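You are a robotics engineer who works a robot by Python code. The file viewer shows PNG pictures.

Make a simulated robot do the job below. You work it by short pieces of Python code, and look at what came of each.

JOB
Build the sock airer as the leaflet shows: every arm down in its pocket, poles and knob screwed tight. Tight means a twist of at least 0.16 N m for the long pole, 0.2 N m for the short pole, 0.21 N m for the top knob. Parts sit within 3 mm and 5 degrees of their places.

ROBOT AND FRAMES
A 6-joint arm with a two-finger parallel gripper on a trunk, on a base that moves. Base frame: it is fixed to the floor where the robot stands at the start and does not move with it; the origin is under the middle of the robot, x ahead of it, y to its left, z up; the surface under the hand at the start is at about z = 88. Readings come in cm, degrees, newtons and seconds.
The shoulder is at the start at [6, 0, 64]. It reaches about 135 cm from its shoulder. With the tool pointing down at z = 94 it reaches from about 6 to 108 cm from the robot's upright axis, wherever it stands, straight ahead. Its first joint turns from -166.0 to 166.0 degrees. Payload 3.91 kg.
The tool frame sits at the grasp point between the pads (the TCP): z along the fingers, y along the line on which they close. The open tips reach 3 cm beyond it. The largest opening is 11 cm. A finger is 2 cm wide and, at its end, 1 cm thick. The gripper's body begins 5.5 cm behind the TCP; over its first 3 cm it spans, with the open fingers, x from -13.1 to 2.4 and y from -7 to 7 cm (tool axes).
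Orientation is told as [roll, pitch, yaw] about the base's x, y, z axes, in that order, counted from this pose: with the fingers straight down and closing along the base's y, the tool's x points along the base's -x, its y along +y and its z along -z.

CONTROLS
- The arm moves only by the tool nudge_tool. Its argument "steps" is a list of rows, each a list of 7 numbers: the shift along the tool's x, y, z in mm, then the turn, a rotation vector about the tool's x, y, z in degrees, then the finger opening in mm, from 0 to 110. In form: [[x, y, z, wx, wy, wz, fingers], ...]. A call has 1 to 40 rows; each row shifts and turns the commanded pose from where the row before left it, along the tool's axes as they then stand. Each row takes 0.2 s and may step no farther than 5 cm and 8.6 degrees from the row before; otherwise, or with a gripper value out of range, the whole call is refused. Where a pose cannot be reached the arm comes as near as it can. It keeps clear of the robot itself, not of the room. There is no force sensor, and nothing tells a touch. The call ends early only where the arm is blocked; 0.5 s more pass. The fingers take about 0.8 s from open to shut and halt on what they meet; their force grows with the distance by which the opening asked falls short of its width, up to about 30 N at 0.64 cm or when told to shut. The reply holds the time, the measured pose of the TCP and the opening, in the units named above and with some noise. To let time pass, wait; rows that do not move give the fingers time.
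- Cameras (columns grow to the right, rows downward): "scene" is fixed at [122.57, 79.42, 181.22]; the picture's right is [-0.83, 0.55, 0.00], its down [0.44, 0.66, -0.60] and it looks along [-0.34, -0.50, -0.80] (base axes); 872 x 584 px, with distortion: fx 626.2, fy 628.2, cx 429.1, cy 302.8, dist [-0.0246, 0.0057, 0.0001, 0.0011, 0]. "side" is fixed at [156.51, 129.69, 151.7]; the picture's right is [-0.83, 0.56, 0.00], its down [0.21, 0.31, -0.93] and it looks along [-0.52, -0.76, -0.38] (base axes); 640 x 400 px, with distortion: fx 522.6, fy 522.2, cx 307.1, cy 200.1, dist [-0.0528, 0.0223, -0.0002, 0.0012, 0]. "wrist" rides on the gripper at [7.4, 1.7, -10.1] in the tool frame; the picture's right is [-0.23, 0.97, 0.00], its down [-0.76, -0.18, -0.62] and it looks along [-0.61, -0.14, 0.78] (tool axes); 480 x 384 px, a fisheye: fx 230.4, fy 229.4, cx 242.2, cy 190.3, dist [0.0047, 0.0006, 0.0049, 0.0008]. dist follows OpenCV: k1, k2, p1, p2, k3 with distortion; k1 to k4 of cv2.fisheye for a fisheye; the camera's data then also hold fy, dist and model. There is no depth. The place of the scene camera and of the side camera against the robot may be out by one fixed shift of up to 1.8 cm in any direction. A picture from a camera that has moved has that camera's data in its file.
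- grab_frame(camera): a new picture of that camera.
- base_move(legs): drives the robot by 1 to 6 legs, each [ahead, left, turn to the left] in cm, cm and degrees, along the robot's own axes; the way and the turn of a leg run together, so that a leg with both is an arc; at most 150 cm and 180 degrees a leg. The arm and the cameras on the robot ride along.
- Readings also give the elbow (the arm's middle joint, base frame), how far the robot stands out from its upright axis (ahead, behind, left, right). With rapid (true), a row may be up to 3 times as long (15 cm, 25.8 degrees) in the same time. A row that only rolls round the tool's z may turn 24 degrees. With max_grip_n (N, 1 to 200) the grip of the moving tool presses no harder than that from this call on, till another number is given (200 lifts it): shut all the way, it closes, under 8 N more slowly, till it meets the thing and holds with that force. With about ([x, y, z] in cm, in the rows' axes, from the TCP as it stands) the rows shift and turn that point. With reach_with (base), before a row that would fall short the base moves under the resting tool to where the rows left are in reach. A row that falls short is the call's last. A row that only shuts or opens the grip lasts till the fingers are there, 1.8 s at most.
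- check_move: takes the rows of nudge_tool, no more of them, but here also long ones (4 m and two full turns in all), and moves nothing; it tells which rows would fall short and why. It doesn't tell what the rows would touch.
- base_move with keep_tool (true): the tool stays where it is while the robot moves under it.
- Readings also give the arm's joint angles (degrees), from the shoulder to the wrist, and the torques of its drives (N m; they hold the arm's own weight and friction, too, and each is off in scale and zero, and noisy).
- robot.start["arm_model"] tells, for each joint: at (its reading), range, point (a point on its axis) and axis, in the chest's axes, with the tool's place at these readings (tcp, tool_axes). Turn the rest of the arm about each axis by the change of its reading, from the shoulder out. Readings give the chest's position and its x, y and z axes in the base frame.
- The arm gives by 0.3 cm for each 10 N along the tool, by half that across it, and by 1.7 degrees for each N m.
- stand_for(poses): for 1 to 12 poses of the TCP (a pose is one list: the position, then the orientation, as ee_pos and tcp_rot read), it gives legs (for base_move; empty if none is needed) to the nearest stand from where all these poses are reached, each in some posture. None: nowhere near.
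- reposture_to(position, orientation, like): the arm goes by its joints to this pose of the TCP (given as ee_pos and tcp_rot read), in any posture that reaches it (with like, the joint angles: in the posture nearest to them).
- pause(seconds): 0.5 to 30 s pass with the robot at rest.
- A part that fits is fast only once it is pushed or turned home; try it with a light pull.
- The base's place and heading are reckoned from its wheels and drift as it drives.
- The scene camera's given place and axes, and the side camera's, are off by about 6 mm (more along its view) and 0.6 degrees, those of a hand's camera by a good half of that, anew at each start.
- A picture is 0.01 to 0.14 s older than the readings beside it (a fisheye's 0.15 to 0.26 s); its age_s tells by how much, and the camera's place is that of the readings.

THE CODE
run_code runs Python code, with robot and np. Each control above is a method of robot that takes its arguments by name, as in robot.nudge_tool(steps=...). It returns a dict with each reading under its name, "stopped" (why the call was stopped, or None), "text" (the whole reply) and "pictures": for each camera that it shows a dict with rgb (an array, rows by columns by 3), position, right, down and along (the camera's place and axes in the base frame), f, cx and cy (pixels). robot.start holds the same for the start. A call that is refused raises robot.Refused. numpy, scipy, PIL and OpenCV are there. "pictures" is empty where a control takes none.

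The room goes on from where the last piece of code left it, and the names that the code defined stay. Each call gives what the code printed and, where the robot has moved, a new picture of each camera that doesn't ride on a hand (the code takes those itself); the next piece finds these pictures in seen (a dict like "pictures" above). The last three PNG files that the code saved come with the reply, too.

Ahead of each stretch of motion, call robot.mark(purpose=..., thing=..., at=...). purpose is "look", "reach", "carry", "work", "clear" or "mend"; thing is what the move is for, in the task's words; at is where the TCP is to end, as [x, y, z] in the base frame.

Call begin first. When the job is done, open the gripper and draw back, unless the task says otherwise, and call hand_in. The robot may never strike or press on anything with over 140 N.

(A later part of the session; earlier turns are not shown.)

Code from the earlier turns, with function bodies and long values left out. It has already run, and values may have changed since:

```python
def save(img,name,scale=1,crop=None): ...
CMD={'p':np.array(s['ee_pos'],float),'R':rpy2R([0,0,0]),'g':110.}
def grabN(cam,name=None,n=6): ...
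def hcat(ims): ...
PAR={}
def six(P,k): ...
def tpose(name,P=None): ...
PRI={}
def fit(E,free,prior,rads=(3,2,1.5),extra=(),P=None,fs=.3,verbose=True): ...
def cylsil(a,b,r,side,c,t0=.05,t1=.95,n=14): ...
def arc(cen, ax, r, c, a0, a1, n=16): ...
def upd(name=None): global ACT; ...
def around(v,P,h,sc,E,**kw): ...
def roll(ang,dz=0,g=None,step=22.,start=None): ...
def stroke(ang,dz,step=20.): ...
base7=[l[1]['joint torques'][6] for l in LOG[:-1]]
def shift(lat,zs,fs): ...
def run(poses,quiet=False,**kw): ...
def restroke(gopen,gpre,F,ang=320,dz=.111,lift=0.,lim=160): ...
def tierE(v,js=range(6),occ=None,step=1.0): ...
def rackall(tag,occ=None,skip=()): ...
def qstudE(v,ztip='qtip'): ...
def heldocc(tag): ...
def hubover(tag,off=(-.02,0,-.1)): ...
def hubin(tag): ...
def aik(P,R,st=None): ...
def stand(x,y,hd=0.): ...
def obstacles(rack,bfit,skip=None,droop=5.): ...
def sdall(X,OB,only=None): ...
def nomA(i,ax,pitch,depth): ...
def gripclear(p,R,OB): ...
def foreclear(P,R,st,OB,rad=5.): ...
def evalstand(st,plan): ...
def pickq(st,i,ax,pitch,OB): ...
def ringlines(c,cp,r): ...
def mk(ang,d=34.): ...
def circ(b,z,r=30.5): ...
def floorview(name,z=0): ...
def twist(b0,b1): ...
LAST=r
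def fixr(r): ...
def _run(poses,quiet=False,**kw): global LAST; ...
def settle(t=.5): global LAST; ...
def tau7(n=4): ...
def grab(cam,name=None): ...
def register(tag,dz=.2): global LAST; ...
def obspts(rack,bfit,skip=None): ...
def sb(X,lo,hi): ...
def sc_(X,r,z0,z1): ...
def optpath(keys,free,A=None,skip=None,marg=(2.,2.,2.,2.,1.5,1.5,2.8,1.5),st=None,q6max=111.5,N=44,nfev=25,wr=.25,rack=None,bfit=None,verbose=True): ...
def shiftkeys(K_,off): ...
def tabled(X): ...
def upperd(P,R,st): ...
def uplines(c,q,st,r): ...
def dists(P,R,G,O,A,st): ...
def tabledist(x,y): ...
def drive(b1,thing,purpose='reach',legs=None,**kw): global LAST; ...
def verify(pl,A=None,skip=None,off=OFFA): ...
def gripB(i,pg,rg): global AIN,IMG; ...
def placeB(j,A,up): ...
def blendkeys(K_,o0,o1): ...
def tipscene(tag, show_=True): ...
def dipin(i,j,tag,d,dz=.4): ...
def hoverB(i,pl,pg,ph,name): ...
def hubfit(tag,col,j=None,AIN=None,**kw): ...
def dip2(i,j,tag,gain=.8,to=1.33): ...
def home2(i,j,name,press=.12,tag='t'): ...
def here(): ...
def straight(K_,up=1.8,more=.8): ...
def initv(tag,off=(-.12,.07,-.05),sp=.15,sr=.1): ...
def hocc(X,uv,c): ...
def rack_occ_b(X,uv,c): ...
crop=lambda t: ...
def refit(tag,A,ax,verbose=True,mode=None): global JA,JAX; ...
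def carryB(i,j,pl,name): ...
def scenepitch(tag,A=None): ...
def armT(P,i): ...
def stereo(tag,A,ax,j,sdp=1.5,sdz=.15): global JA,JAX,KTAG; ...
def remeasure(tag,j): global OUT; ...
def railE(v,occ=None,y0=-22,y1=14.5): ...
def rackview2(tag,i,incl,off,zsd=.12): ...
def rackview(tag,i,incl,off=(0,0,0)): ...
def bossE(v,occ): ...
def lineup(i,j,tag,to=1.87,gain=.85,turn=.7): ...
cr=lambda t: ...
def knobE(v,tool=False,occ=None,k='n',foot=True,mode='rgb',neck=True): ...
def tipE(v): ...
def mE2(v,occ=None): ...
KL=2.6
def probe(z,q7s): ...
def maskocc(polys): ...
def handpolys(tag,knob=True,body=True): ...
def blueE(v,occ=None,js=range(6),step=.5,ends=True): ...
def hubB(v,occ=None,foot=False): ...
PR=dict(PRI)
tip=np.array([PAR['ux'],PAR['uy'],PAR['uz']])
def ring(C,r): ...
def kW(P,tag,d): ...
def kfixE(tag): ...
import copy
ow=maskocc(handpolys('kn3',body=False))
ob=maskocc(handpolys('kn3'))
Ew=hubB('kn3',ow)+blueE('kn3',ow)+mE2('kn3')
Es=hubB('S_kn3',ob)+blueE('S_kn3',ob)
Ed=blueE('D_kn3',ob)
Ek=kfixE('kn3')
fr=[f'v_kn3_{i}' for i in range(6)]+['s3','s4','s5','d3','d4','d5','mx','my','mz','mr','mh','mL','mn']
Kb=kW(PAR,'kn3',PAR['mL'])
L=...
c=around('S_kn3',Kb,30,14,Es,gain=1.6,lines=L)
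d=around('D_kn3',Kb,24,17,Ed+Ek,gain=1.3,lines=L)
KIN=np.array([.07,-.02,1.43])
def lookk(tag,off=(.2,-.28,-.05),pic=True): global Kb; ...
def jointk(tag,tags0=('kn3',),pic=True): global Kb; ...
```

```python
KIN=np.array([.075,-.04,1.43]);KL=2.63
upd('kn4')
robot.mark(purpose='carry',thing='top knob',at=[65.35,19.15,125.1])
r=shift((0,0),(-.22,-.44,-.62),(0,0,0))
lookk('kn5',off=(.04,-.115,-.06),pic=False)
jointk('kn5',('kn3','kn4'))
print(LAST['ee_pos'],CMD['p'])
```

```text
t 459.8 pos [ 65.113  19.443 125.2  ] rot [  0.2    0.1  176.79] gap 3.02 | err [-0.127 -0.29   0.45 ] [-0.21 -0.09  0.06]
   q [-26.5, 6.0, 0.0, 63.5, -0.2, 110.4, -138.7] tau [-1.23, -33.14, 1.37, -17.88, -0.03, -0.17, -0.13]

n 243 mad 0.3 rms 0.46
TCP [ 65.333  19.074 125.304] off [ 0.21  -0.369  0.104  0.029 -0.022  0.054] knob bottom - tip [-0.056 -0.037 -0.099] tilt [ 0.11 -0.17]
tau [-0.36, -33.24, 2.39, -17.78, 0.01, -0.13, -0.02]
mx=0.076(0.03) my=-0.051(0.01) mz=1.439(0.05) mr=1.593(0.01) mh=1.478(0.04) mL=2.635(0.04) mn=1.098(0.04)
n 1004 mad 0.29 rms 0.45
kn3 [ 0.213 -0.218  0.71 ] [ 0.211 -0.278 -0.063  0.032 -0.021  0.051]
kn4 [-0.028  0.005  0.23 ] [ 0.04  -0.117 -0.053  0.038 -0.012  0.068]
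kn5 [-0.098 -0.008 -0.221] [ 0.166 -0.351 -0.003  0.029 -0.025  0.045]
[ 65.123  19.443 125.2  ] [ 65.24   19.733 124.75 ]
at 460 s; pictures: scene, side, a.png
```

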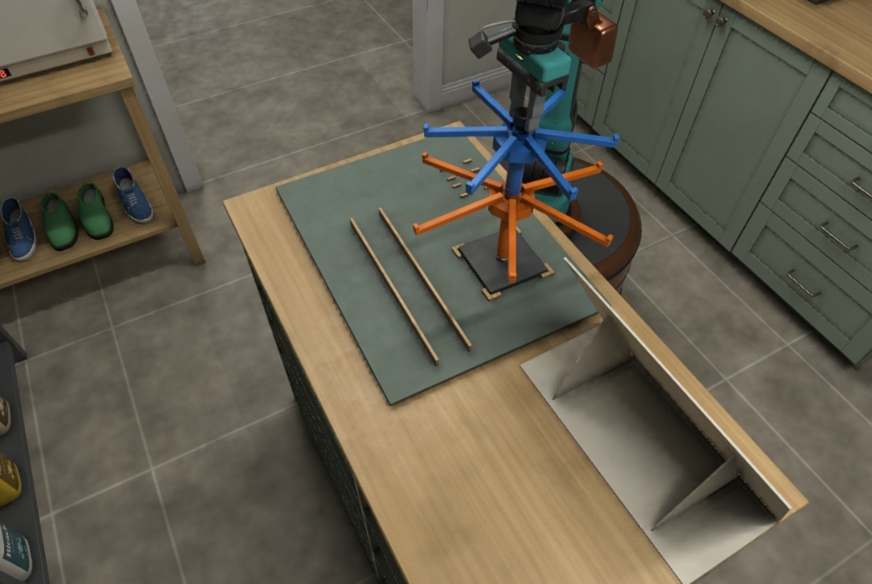

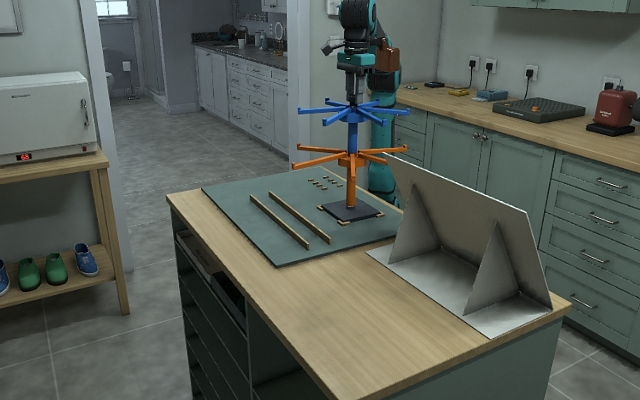

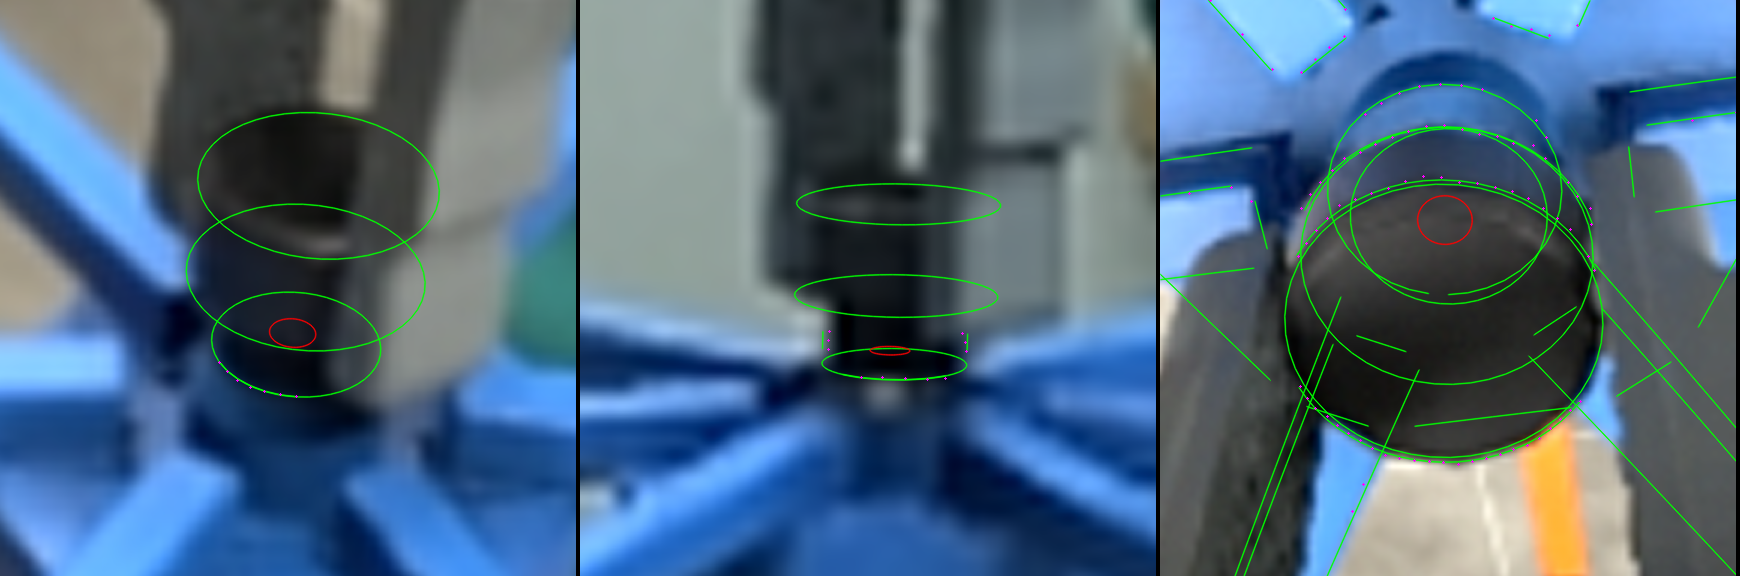

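```python
robot.mark(purpose='work',thing='top knob',at=[65.4,19.15,125.1])
r=stroke(283,.05,step=18.)
print(r['stopped'])
lookk('kn6',off=(.15,-.3,-.03),pic=True)
tau7(0)
```

```text
t 464.3 pos [ 65.361  19.222 125.25 ] rot [   0.1     0.   -105.91] gap 3.02 | err [ 0.121 -0.511  0.55 ] [-0.03 -0.1   0.36]
   q [-26.5, 5.9, 0.0, 63.6, -0.3, 110.2, 144.0] tau [-6.72, -37.01, 1.62, -20.32, 1.58, -0.02, -0.12]
None

n 231 mad 0.42 rms 0.62
TCP [ 65.401  18.985 125.059] off [ 0.03  -0.227 -0.181 -0.01   0.006  0.048] knob bottom - tip [-0.077 -0.072 -0.344] tilt [ 0.18 -0.08]
tau [-5.66, -36.99, 1.42, -20.88, 1.5, -0.09, -0.15]
tau7 [-0.15] twist -0.02
at 465 s; pictures: scene, side, a.png
```

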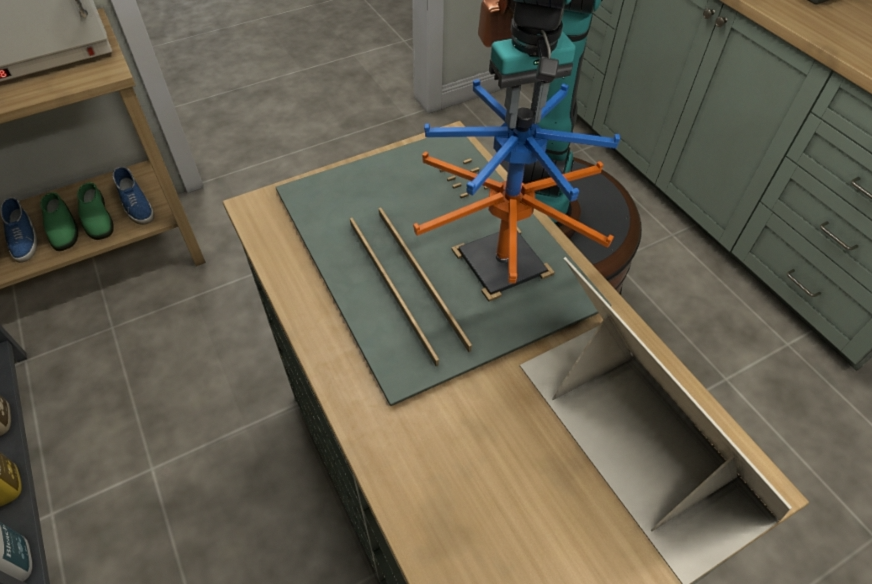

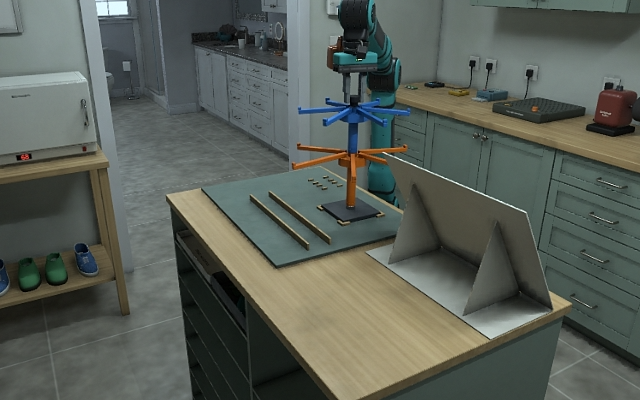

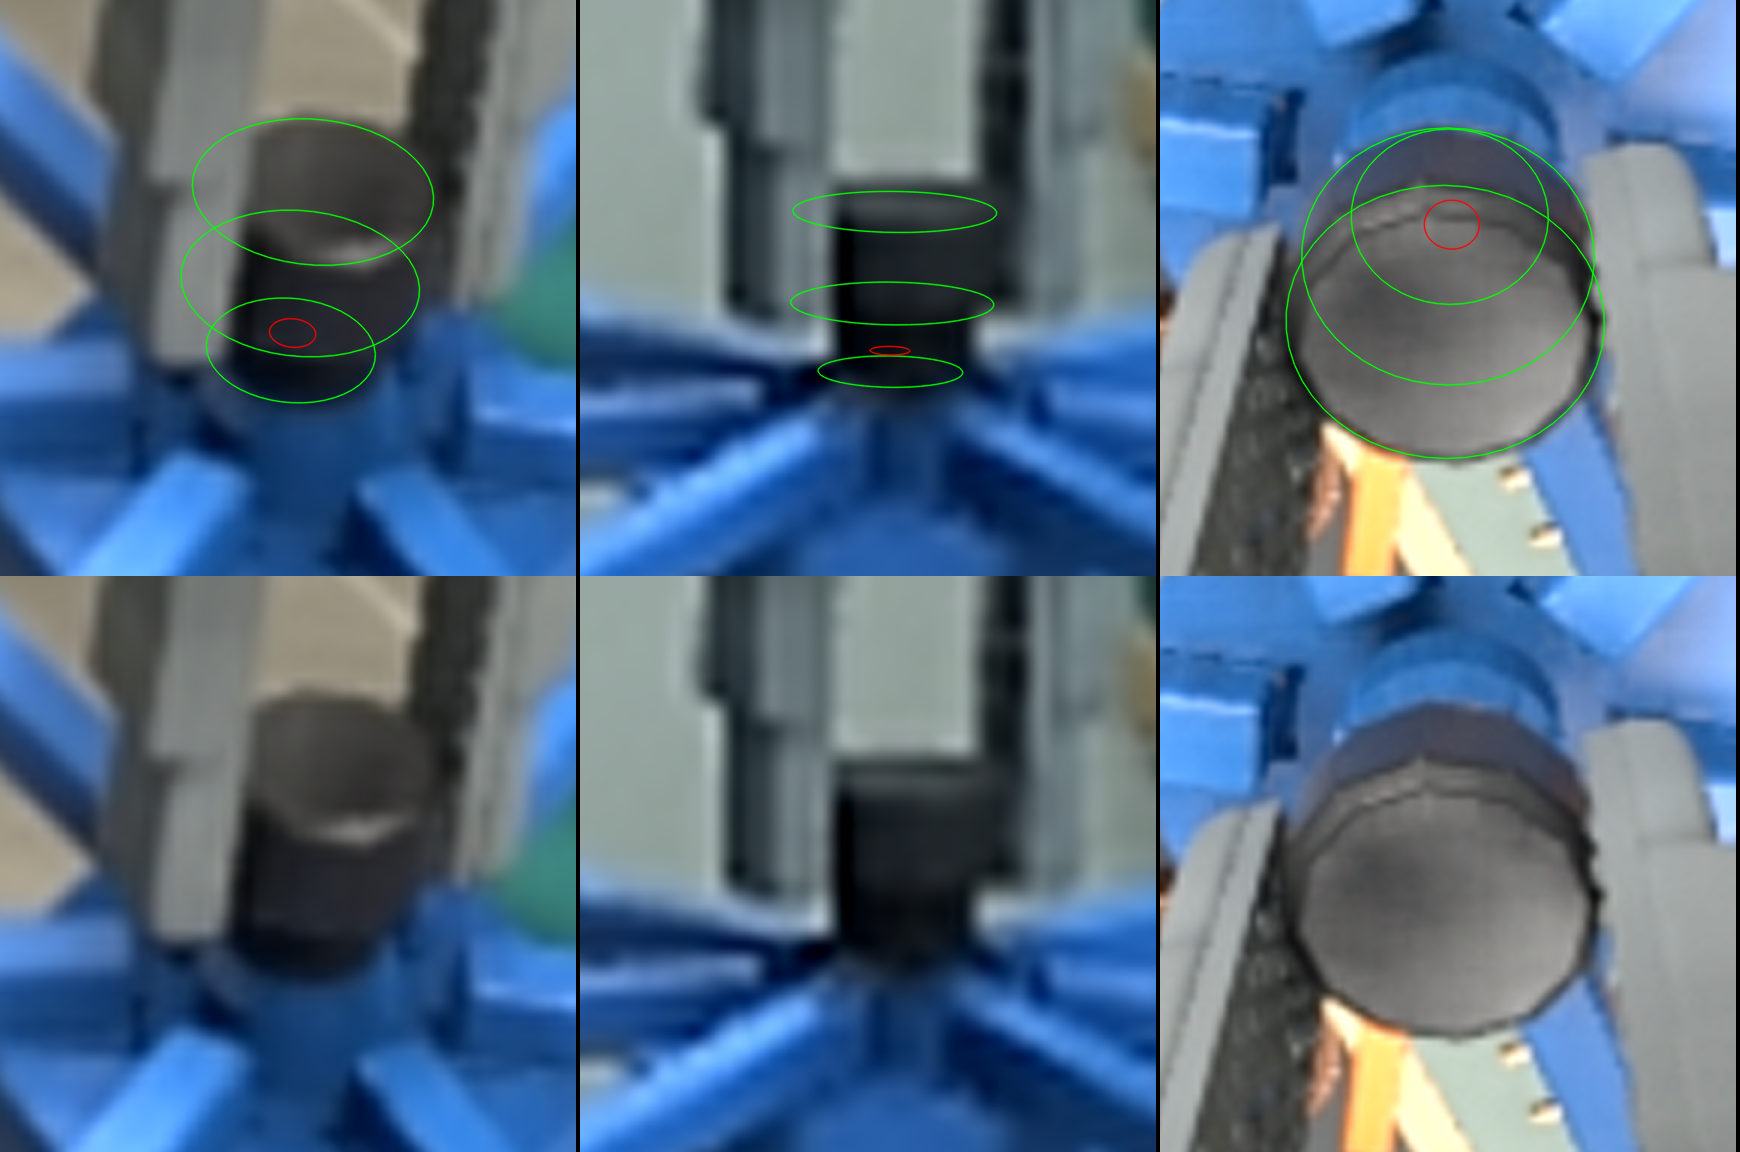

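```python
robot.mark(purpose='work',thing='top knob',at=[65.47,19.13,125.1])
p1=CMD['p']+[.12,-.14,.12]
pl=[(p1,CMD['R'],0),(p1,CMD['R'],42)]
q7=LAST['joint angles'][6]
rb=roll(-144-q7,0,g=42,step=23.5,start=(p1,CMD['R']))
rb[-2:]=[(p,R,37) for p,R,g in rb[-2:]]
r=run(pl+rb)
print(r['stopped'])
settle();grabN('wrist','kn7',8);grabN('scene','S_kn7',6);grabN('side','D_kn7',8)
def openk(tag):
    global Kb
    fr=initv(tag,(.15,-.25,-.05),sp=.3,sr=.08);PRI[f'v_{tag}_2']=(-.05,.06)
    ow=maskocc(handpolys(tag,body=False))
    Ew=hubB(tag,ow)+blueE(tag,ow)
    fit(Ew,fr,PRI,rads=(4,2,1.5));upd(tag)
    p,R=ACT;print('TCP',p,'off',six(PAR,'v_'+tag+'_').round(3),'TCP-tip',p-tip)
    keep={k:PAR[k] for k in('mx','my','mz','mr','mh')}
    E=mE2(tag);Q=dict(PR);Q.update(mx=(0,.3),my=(0,.3),mz=(1.6,.25),mr=(1.59,.01),mh=(1.48,.02))
    fit(E,['mx','my','mz','mr','mh'],Q,rads=(4,2,1.5))
    K=np.array([PAR['mx'],PAR['my'],PAR['mz']]);Kb=p+R@(K+[0,0,KL]);print('knob in tool',K,'bottom-tip',Kb-tip)
    L=[ring(Kb,1.1),ring(Kb+[0,0,1.1],1.57),ring(Kb+[0,0,2.45],1.57),(ring(tip,.3),(255,0,0))]
    c=around('S_'+tag,tip+[0,0,.6],24,12,[],gain=1.6,lines=L)
    d=around('D_'+tag,tip+[0,0,.6],16,18,[],gain=1.3,lines=L)
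    w=around(tag,p+R@np.array([0,0,2.5]),48,6,E,gain=2,gamma=.8)
    save(hcat([c,d,w]),'a.png');PAR.update(keep);return K
K=openk('kn7');print(LAST['joint torques'])
```

```text
t 469.0 pos [ 65.233  19.443 125.06 ] rot [   0.      0.   -178.21] gap 3.75 | err [-0.127 -0.15   0.24 ] [0.   0.   0.06]
   q [-26.4, 6.1, 0.0, 63.5, 0.0, 110.3, -143.8] tau [-1.5, -40.03, 1.29, -22.8, 0.06, 0.06, -0.08]
None

n 242 mad 0.36 rms 0.51
TCP [ 65.459  19.171 125.054] off [ 0.236 -0.242  0.034  0.017 -0.021 -0.003] TCP-tip [-0.015  0.037  3.711]
mx=-0.076(0.05) my=-0.009(0.02) mz=1.382(0.09) mr=1.592(0.01) mh=1.479(0.02)
n 66 mad 0.27 rms 0.44
knob in tool [-0.076 -0.009  1.382] bottom-tip [-0.095  0.04  -0.301]
[-1.03, -40.51, 1.16, -23.59, 0.09, -0.04, -0.11]
at 469 s; pictures: scene, side, a.png
```

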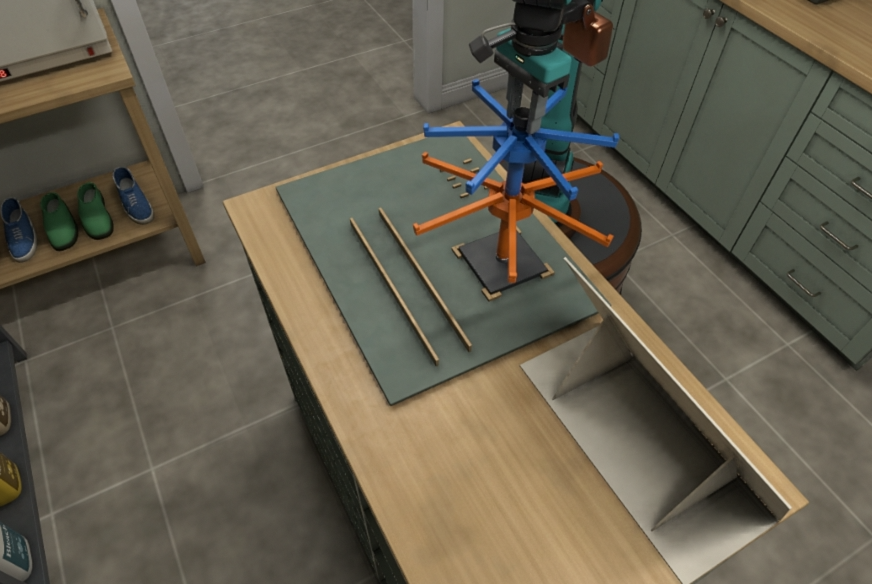

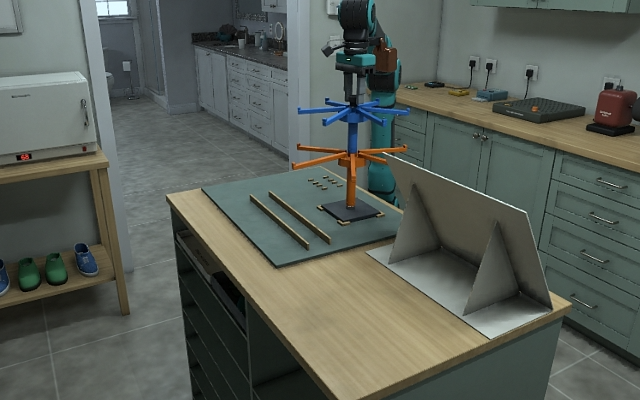

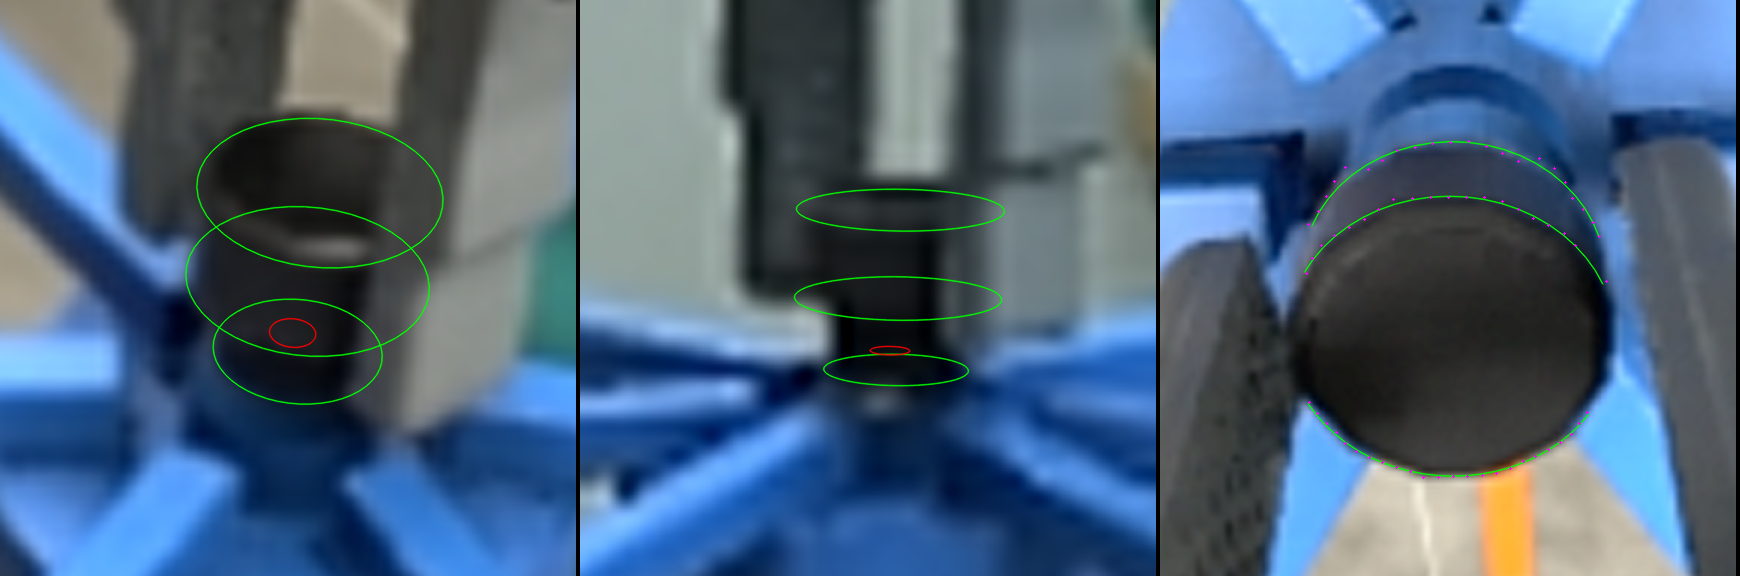

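```python
robot.mark(purpose='work',thing='top knob',at=[65.47,19.13,124.95])
r=run([(CMD['p'],CMD['R'],0)],max_grip_n=12,quiet=True)
print(LAST['joint torques'],LAST.get('gripper_opening',None))
r=stroke(289,.11,step=23)
print(r['stopped']);settle();print(LAST['joint torques']);tau7(0)
```

```text
[-0.9, -37.55, 1.4, -22.76, 0.17, -0.62, -0.12] None
t 473.5 pos [ 65.292  19.302 125.03 ] rot [   0.1     0.   -107.11] gap 3.07 | err [-0.068 -0.291  0.32 ] [-0.03 -0.1   0.16]
   q [-26.4, 6.0, 0.0, 63.7, -0.2, 110.1, 145.0] tau [-1.91, -37.8, 1.57, -22.25, -0.05, -0.39, -0.09]
None
[-1.63, -37.56, 1.82, -23.38, 0.18, -0.49, -0.2]
tau7 [-0.2] twist -0.07
at 474 s; pictures: scene, side
```

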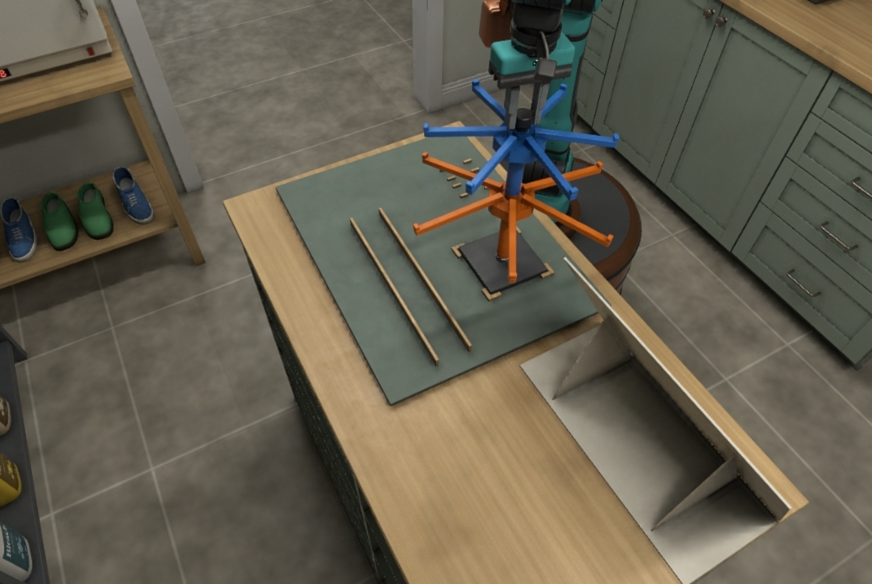

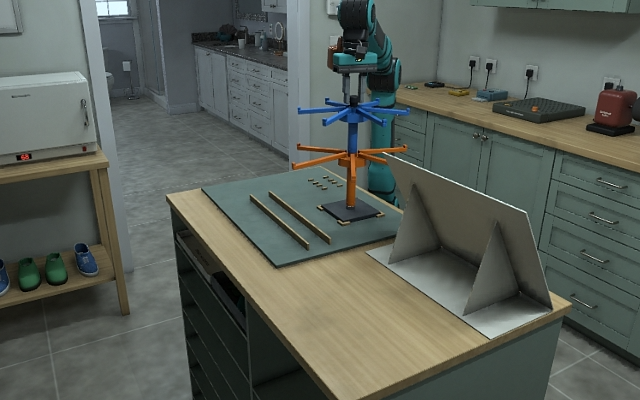

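```python
robot.mark(purpose='work',thing='top knob',at=[65.47,19.13,124.75])
for i in range(2):
    r=restroke(42,37,12,ang=290,dz=.11,lift=0.,lim=145)
    print(r['stopped']);settle();print(LAST['joint torques']);t=tau7(0)
    if r['stopped'] or t>.14:break
grabN('wrist','kn8',8);grabN('scene','S_kn8',6);grabN('side','D_kn8',8)
K=openk('kn8')
```

```text
t 482.0 pos [ 65.412  19.371 125.02 ] rot [   0.2     0.1  -107.31] gap 3.07 | err [ 0.052 -0.222  0.42 ] [ 0.04 -0.22 -0.04]
   q [-26.4, 5.9, 0.0, 63.9, -0.1, 109.9, 145.3] tau [0.18, -37.5, 1.35, -20.38, -0.15, 0.46, -0.09]
None
[-0.05, -38.22, 0.87, -19.62, -0.25, 0.59, -0.09]
tau7 [-0.09] twist 0.04
t 490.8 pos [ 65.232  19.373 124.71 ] rot [   0.1    -0.2  -106.81] gap 3.07 | err [-0.128 -0.22   0.22 ] [-0.22 -0.04  0.06]
   q [-26.4, 5.9, 0.0, 64.1, -0.2, 109.9, 144.8] tau [-0.99, -39.92, 1.09, -22.53, 0.19, 0.07, -0.07]
None
[-0.88, -39.36, 1.75, -22.51, 0.22, -0.04, -0.02]
tau7 [-0.02] twist 0.11

n 223 mad 0.4 rms 0.64
TCP [ 65.464  19.26  124.681] off [ 0.222 -0.112 -0.029 -0.035 -0.023 -0.011] TCP-tip [-0.009  0.126  3.338]
mx=-0.179(0.05) my=-0.051(0.02) mz=1.396(0.09) mr=1.591(0.01) mh=1.483(0.02)
n 67 mad 0.4 rms 0.79
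knob in tool [-0.179 -0.051  1.396] bottom-tip [-0.113 -0.043 -0.687]
at 492 s; pictures: scene, side, a.png
```

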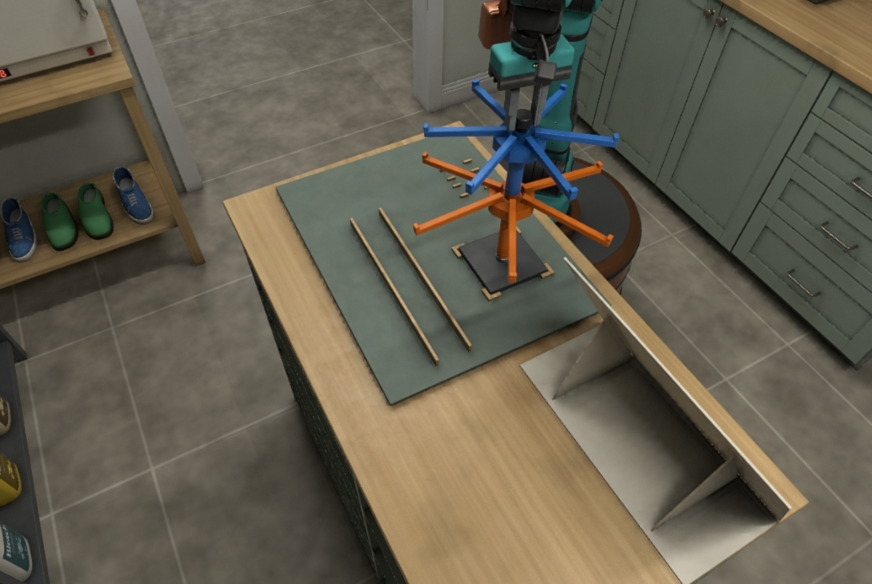

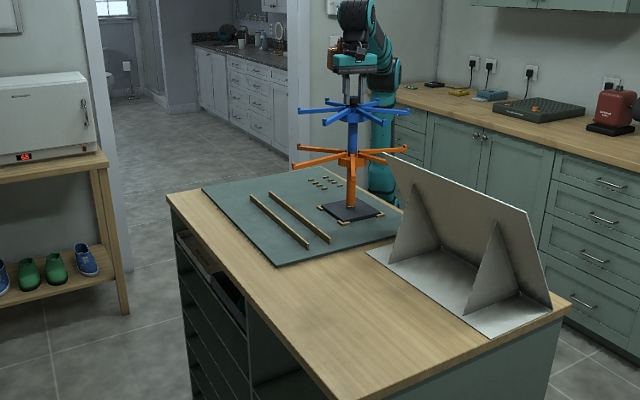

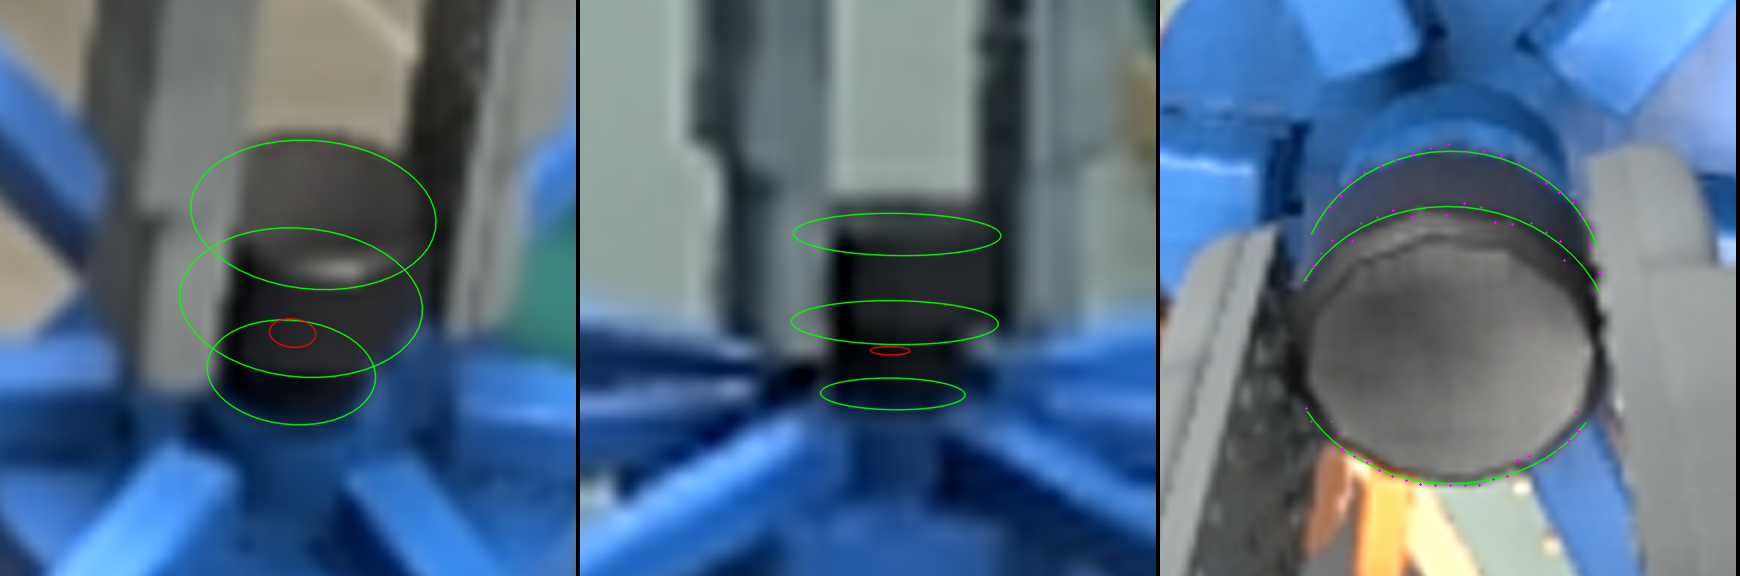

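```python
t=tau7(4)
ims=[]
for tg in('kn6','kn8'):
    p,R=tpose(tg);ims.append(around(tg,p+R@np.array([0,0,2.2]),42,10,[],gain=1.7,gamma=.9))
save(hcat(ims),'a.png')
ims=[around('S_'+tg,tip,20,14,[],gain=2,gamma=.9) for tg in('kn6','kn8')]
ims2=[around('D_'+tg,tip,14,20,[],gain=2,gamma=.9) for tg in('kn6','kn8')]
save(np.concatenate([hcat(ims),hcat(ims2)],0),'b.png')
```

```text
tau7 [-0.02, -0.15, -0.08, -0.17, -0.13] twist 0.02
at 495 s; pictures: scene, side, a.png, b.png
```

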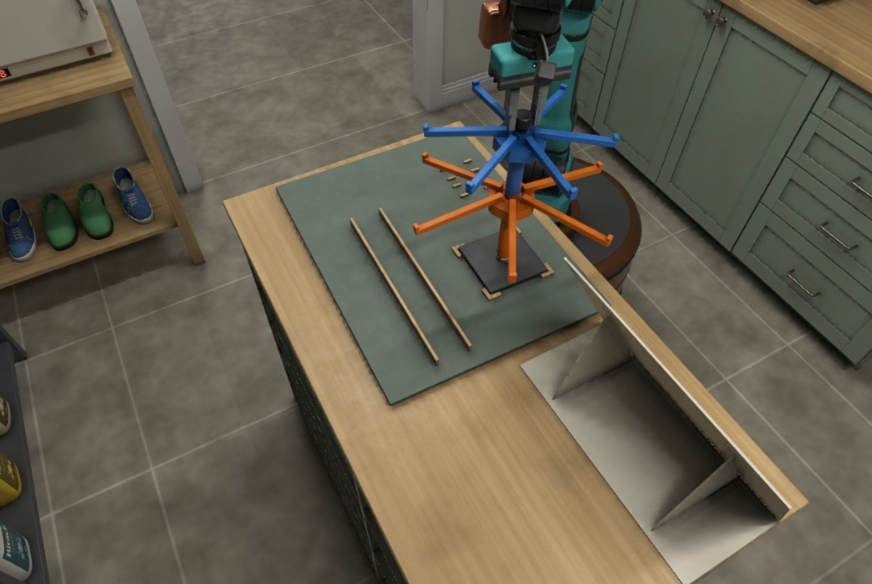

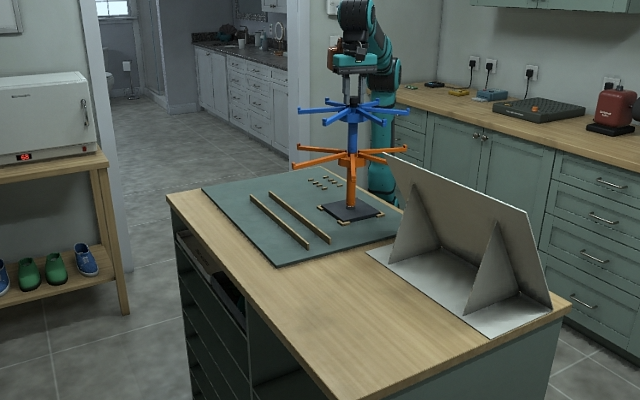

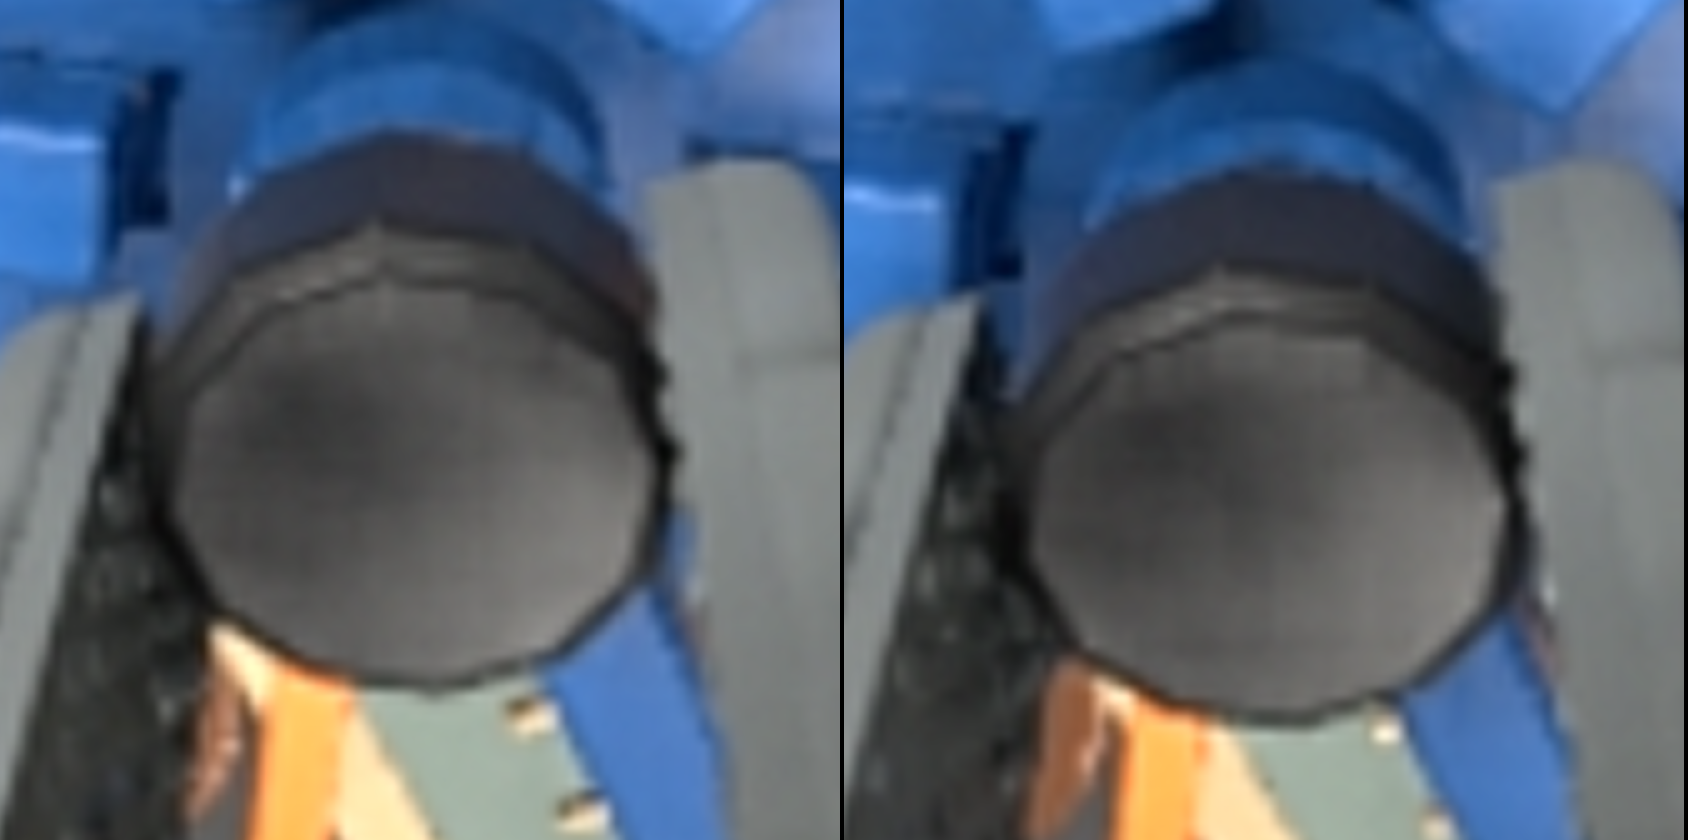

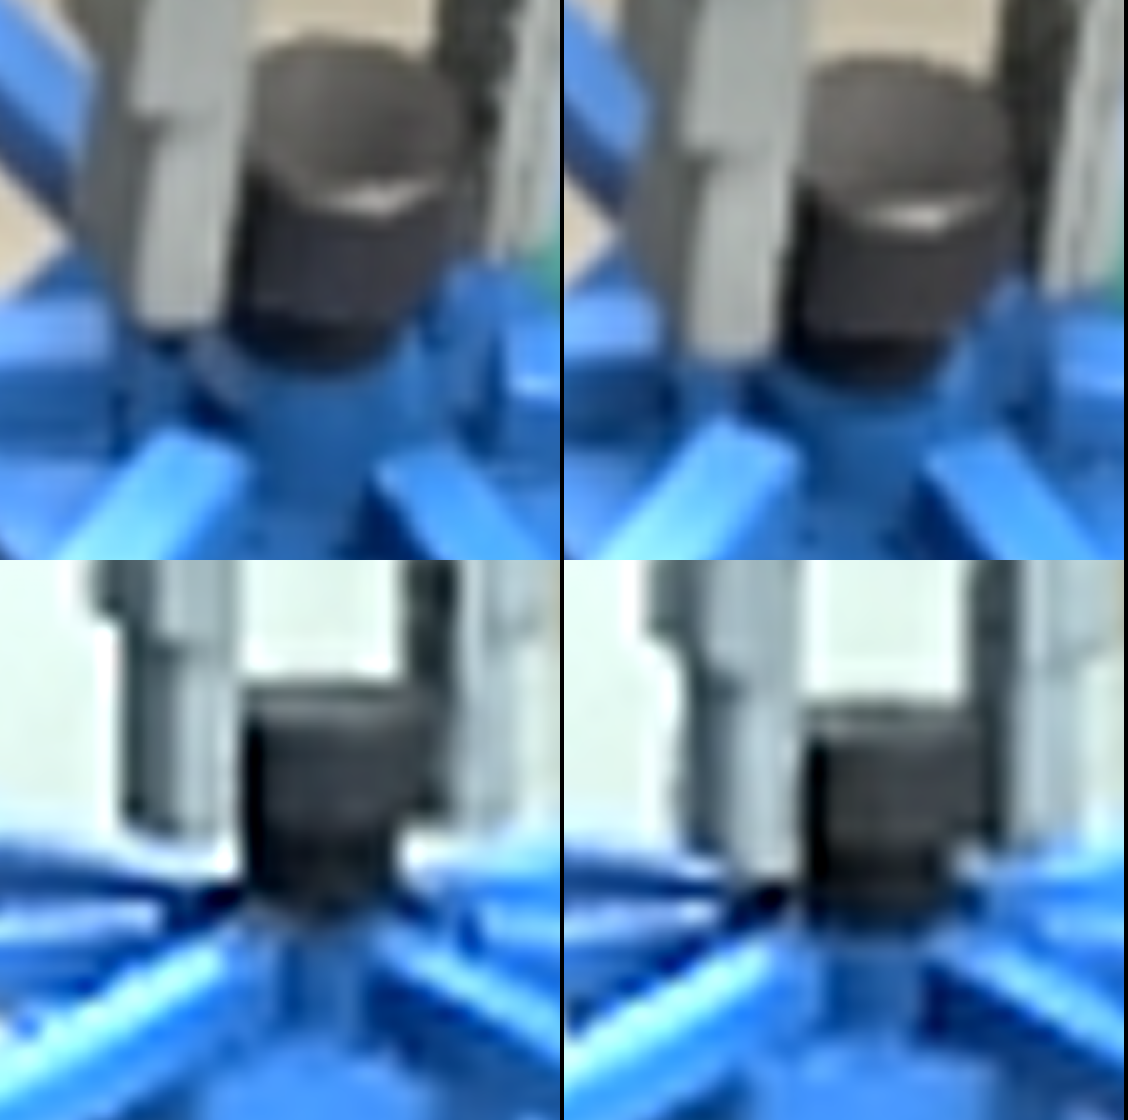

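```python
robot.mark(purpose='work',thing='top knob',at=[65.47,19.13,124.65])
r=restroke(42,37,13,ang=130,dz=.05,lift=0.,lim=146)
def tw():return LAST['joint torques'][6]-np.mean(base7)
print('twist',round(tw(),2),r['stopped'])
while not r['stopped'] and LAST['joint angles'][6]<125:
    if tw()>.11:
        if tau7(2)>.11:break
    r=stroke(min(40,146-LAST['joint angles'][6]),.012,step=20);print('twist',round(tw(),2))
```

```text
t 501.8 pos [ 65.252  19.372 124.7  ] rot [ 0.1  -0.1  53.69] gap 3.08 | err [-0.108 -0.221  0.26 ] [ 0.14  0.02 -0.14]
   q [-26.3, 5.8, 0.0, 64.2, 0.0, 109.7, -15.7] tau [0.8, -40.04, 1.7, -22.74, -0.21, -0.22, -0.09]
twist 0.04 None
t 502.9 pos [ 65.273  19.392 124.69 ] rot [ 0.    0.1  13.99] gap 3.08 | err [-0.087 -0.201  0.262] [-0.02  0.1   0.16]
   q [-26.3, 5.9, 0.0, 64.1, -0.1, 109.8, 24.0] tau [-0.6, -39.72, 0.92, -22.82, -0.16, -0.22, -0.12]
twist 0.01
t 504.1 pos [ 65.233  19.403 124.67 ] rot [ -0.1    0.   -26.11] gap 3.08 | err [-0.127 -0.19   0.254] [-0.09  0.04  0.06]
   q [-26.4, 5.9, 0.0, 64.2, -0.2, 109.8, 64.1] tau [-1.63, -36.94, 1.68, -21.18, 0.17, -0.19, -0.1]
twist 0.03
t 505.3 pos [ 65.212  19.343 124.66 ] rot [  0.1    0.   -66.21] gap 3.08 | err [-0.148 -0.25   0.256] [ 0.04 -0.09 -0.04]
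   q [-26.3, 5.8, 0.0, 64.3, -0.1, 109.7, 104.1] tau [-0.83, -38.11, 0.79, -20.34, -0.14, 0.31, -0.08]
twist 0.05
t 506.2 pos [ 65.432  19.261 124.69 ] rot [   0.1     0.   -105.81] gap 3.08 | err [ 0.072 -0.332  0.298] [-0.03 -0.1   0.36]
   q [-26.4, 5.9, 0.0, 64.2, -0.2, 109.8, 143.7] tau [-0.45, -36.22, 1.74, -19.68, 0.05, -0.33, -0.15]
twist -0.02
at 506 s; pictures: scene, side
```

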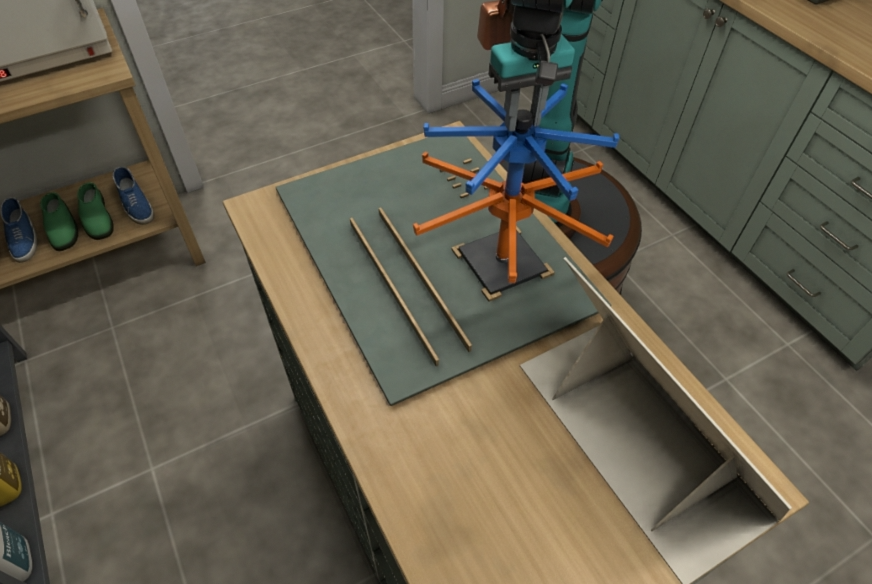

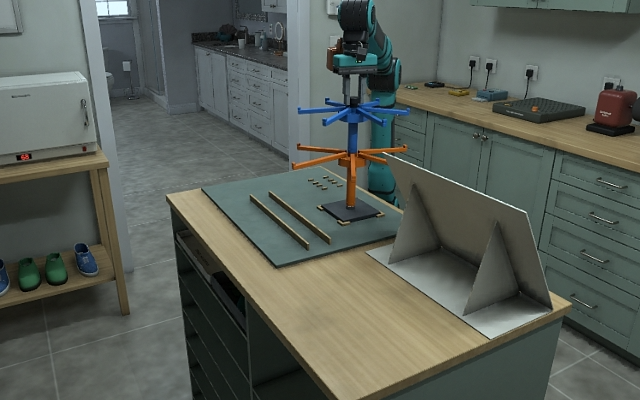

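```python
grabN('wrist','kn9',8);grabN('scene','S_kn9',8);grabN('side','D_kn9',10)
def topE(v):
    return [dict(v=v,sil=1,mode='rgb',thr=4,name='top',f=lambda P,c:arc(np.array([tip[0],tip[1],P['kt']-.05]),(0,0,1),1.45,c,160,215,8))]
for tg in('kn6','kn8','kn9'):
    out=[]
    for v in('S_'+tg,'D_'+tg):
        PAR['kt']=123.5;E=topE(v);fit(E,['kt'],{'kt':(123.5,1)},rads=(2,1.5),verbose=False);out.append(round(PAR['kt'],3))
    print(tg,out)
ims=[around('S_'+tg,tip,20,14,[],gain=2,gamma=.9) for tg in('kn6','kn8','kn9')]
ims2=[around('D_'+tg,tip,14,20,[],gain=2,gamma=.9) for tg in('kn6','kn8','kn9')]
save(np.concatenate([hcat(ims),hcat(ims2)],0),'b.png')
ims=[]
for tg in('kn8','kn9'):
    p,R=tpose(tg);ims.append(around(tg,p+R@np.array([0,0,2.2]),42,10,[],gain=1.7,gamma=.9))
save(hcat(ims),'a.png')
```

```text
kn6 [123.664, 123.742]
kn8 [123.453, 123.474]
kn9 [123.341, 123.37]
at 506 s; pictures: b.png, a.png
```

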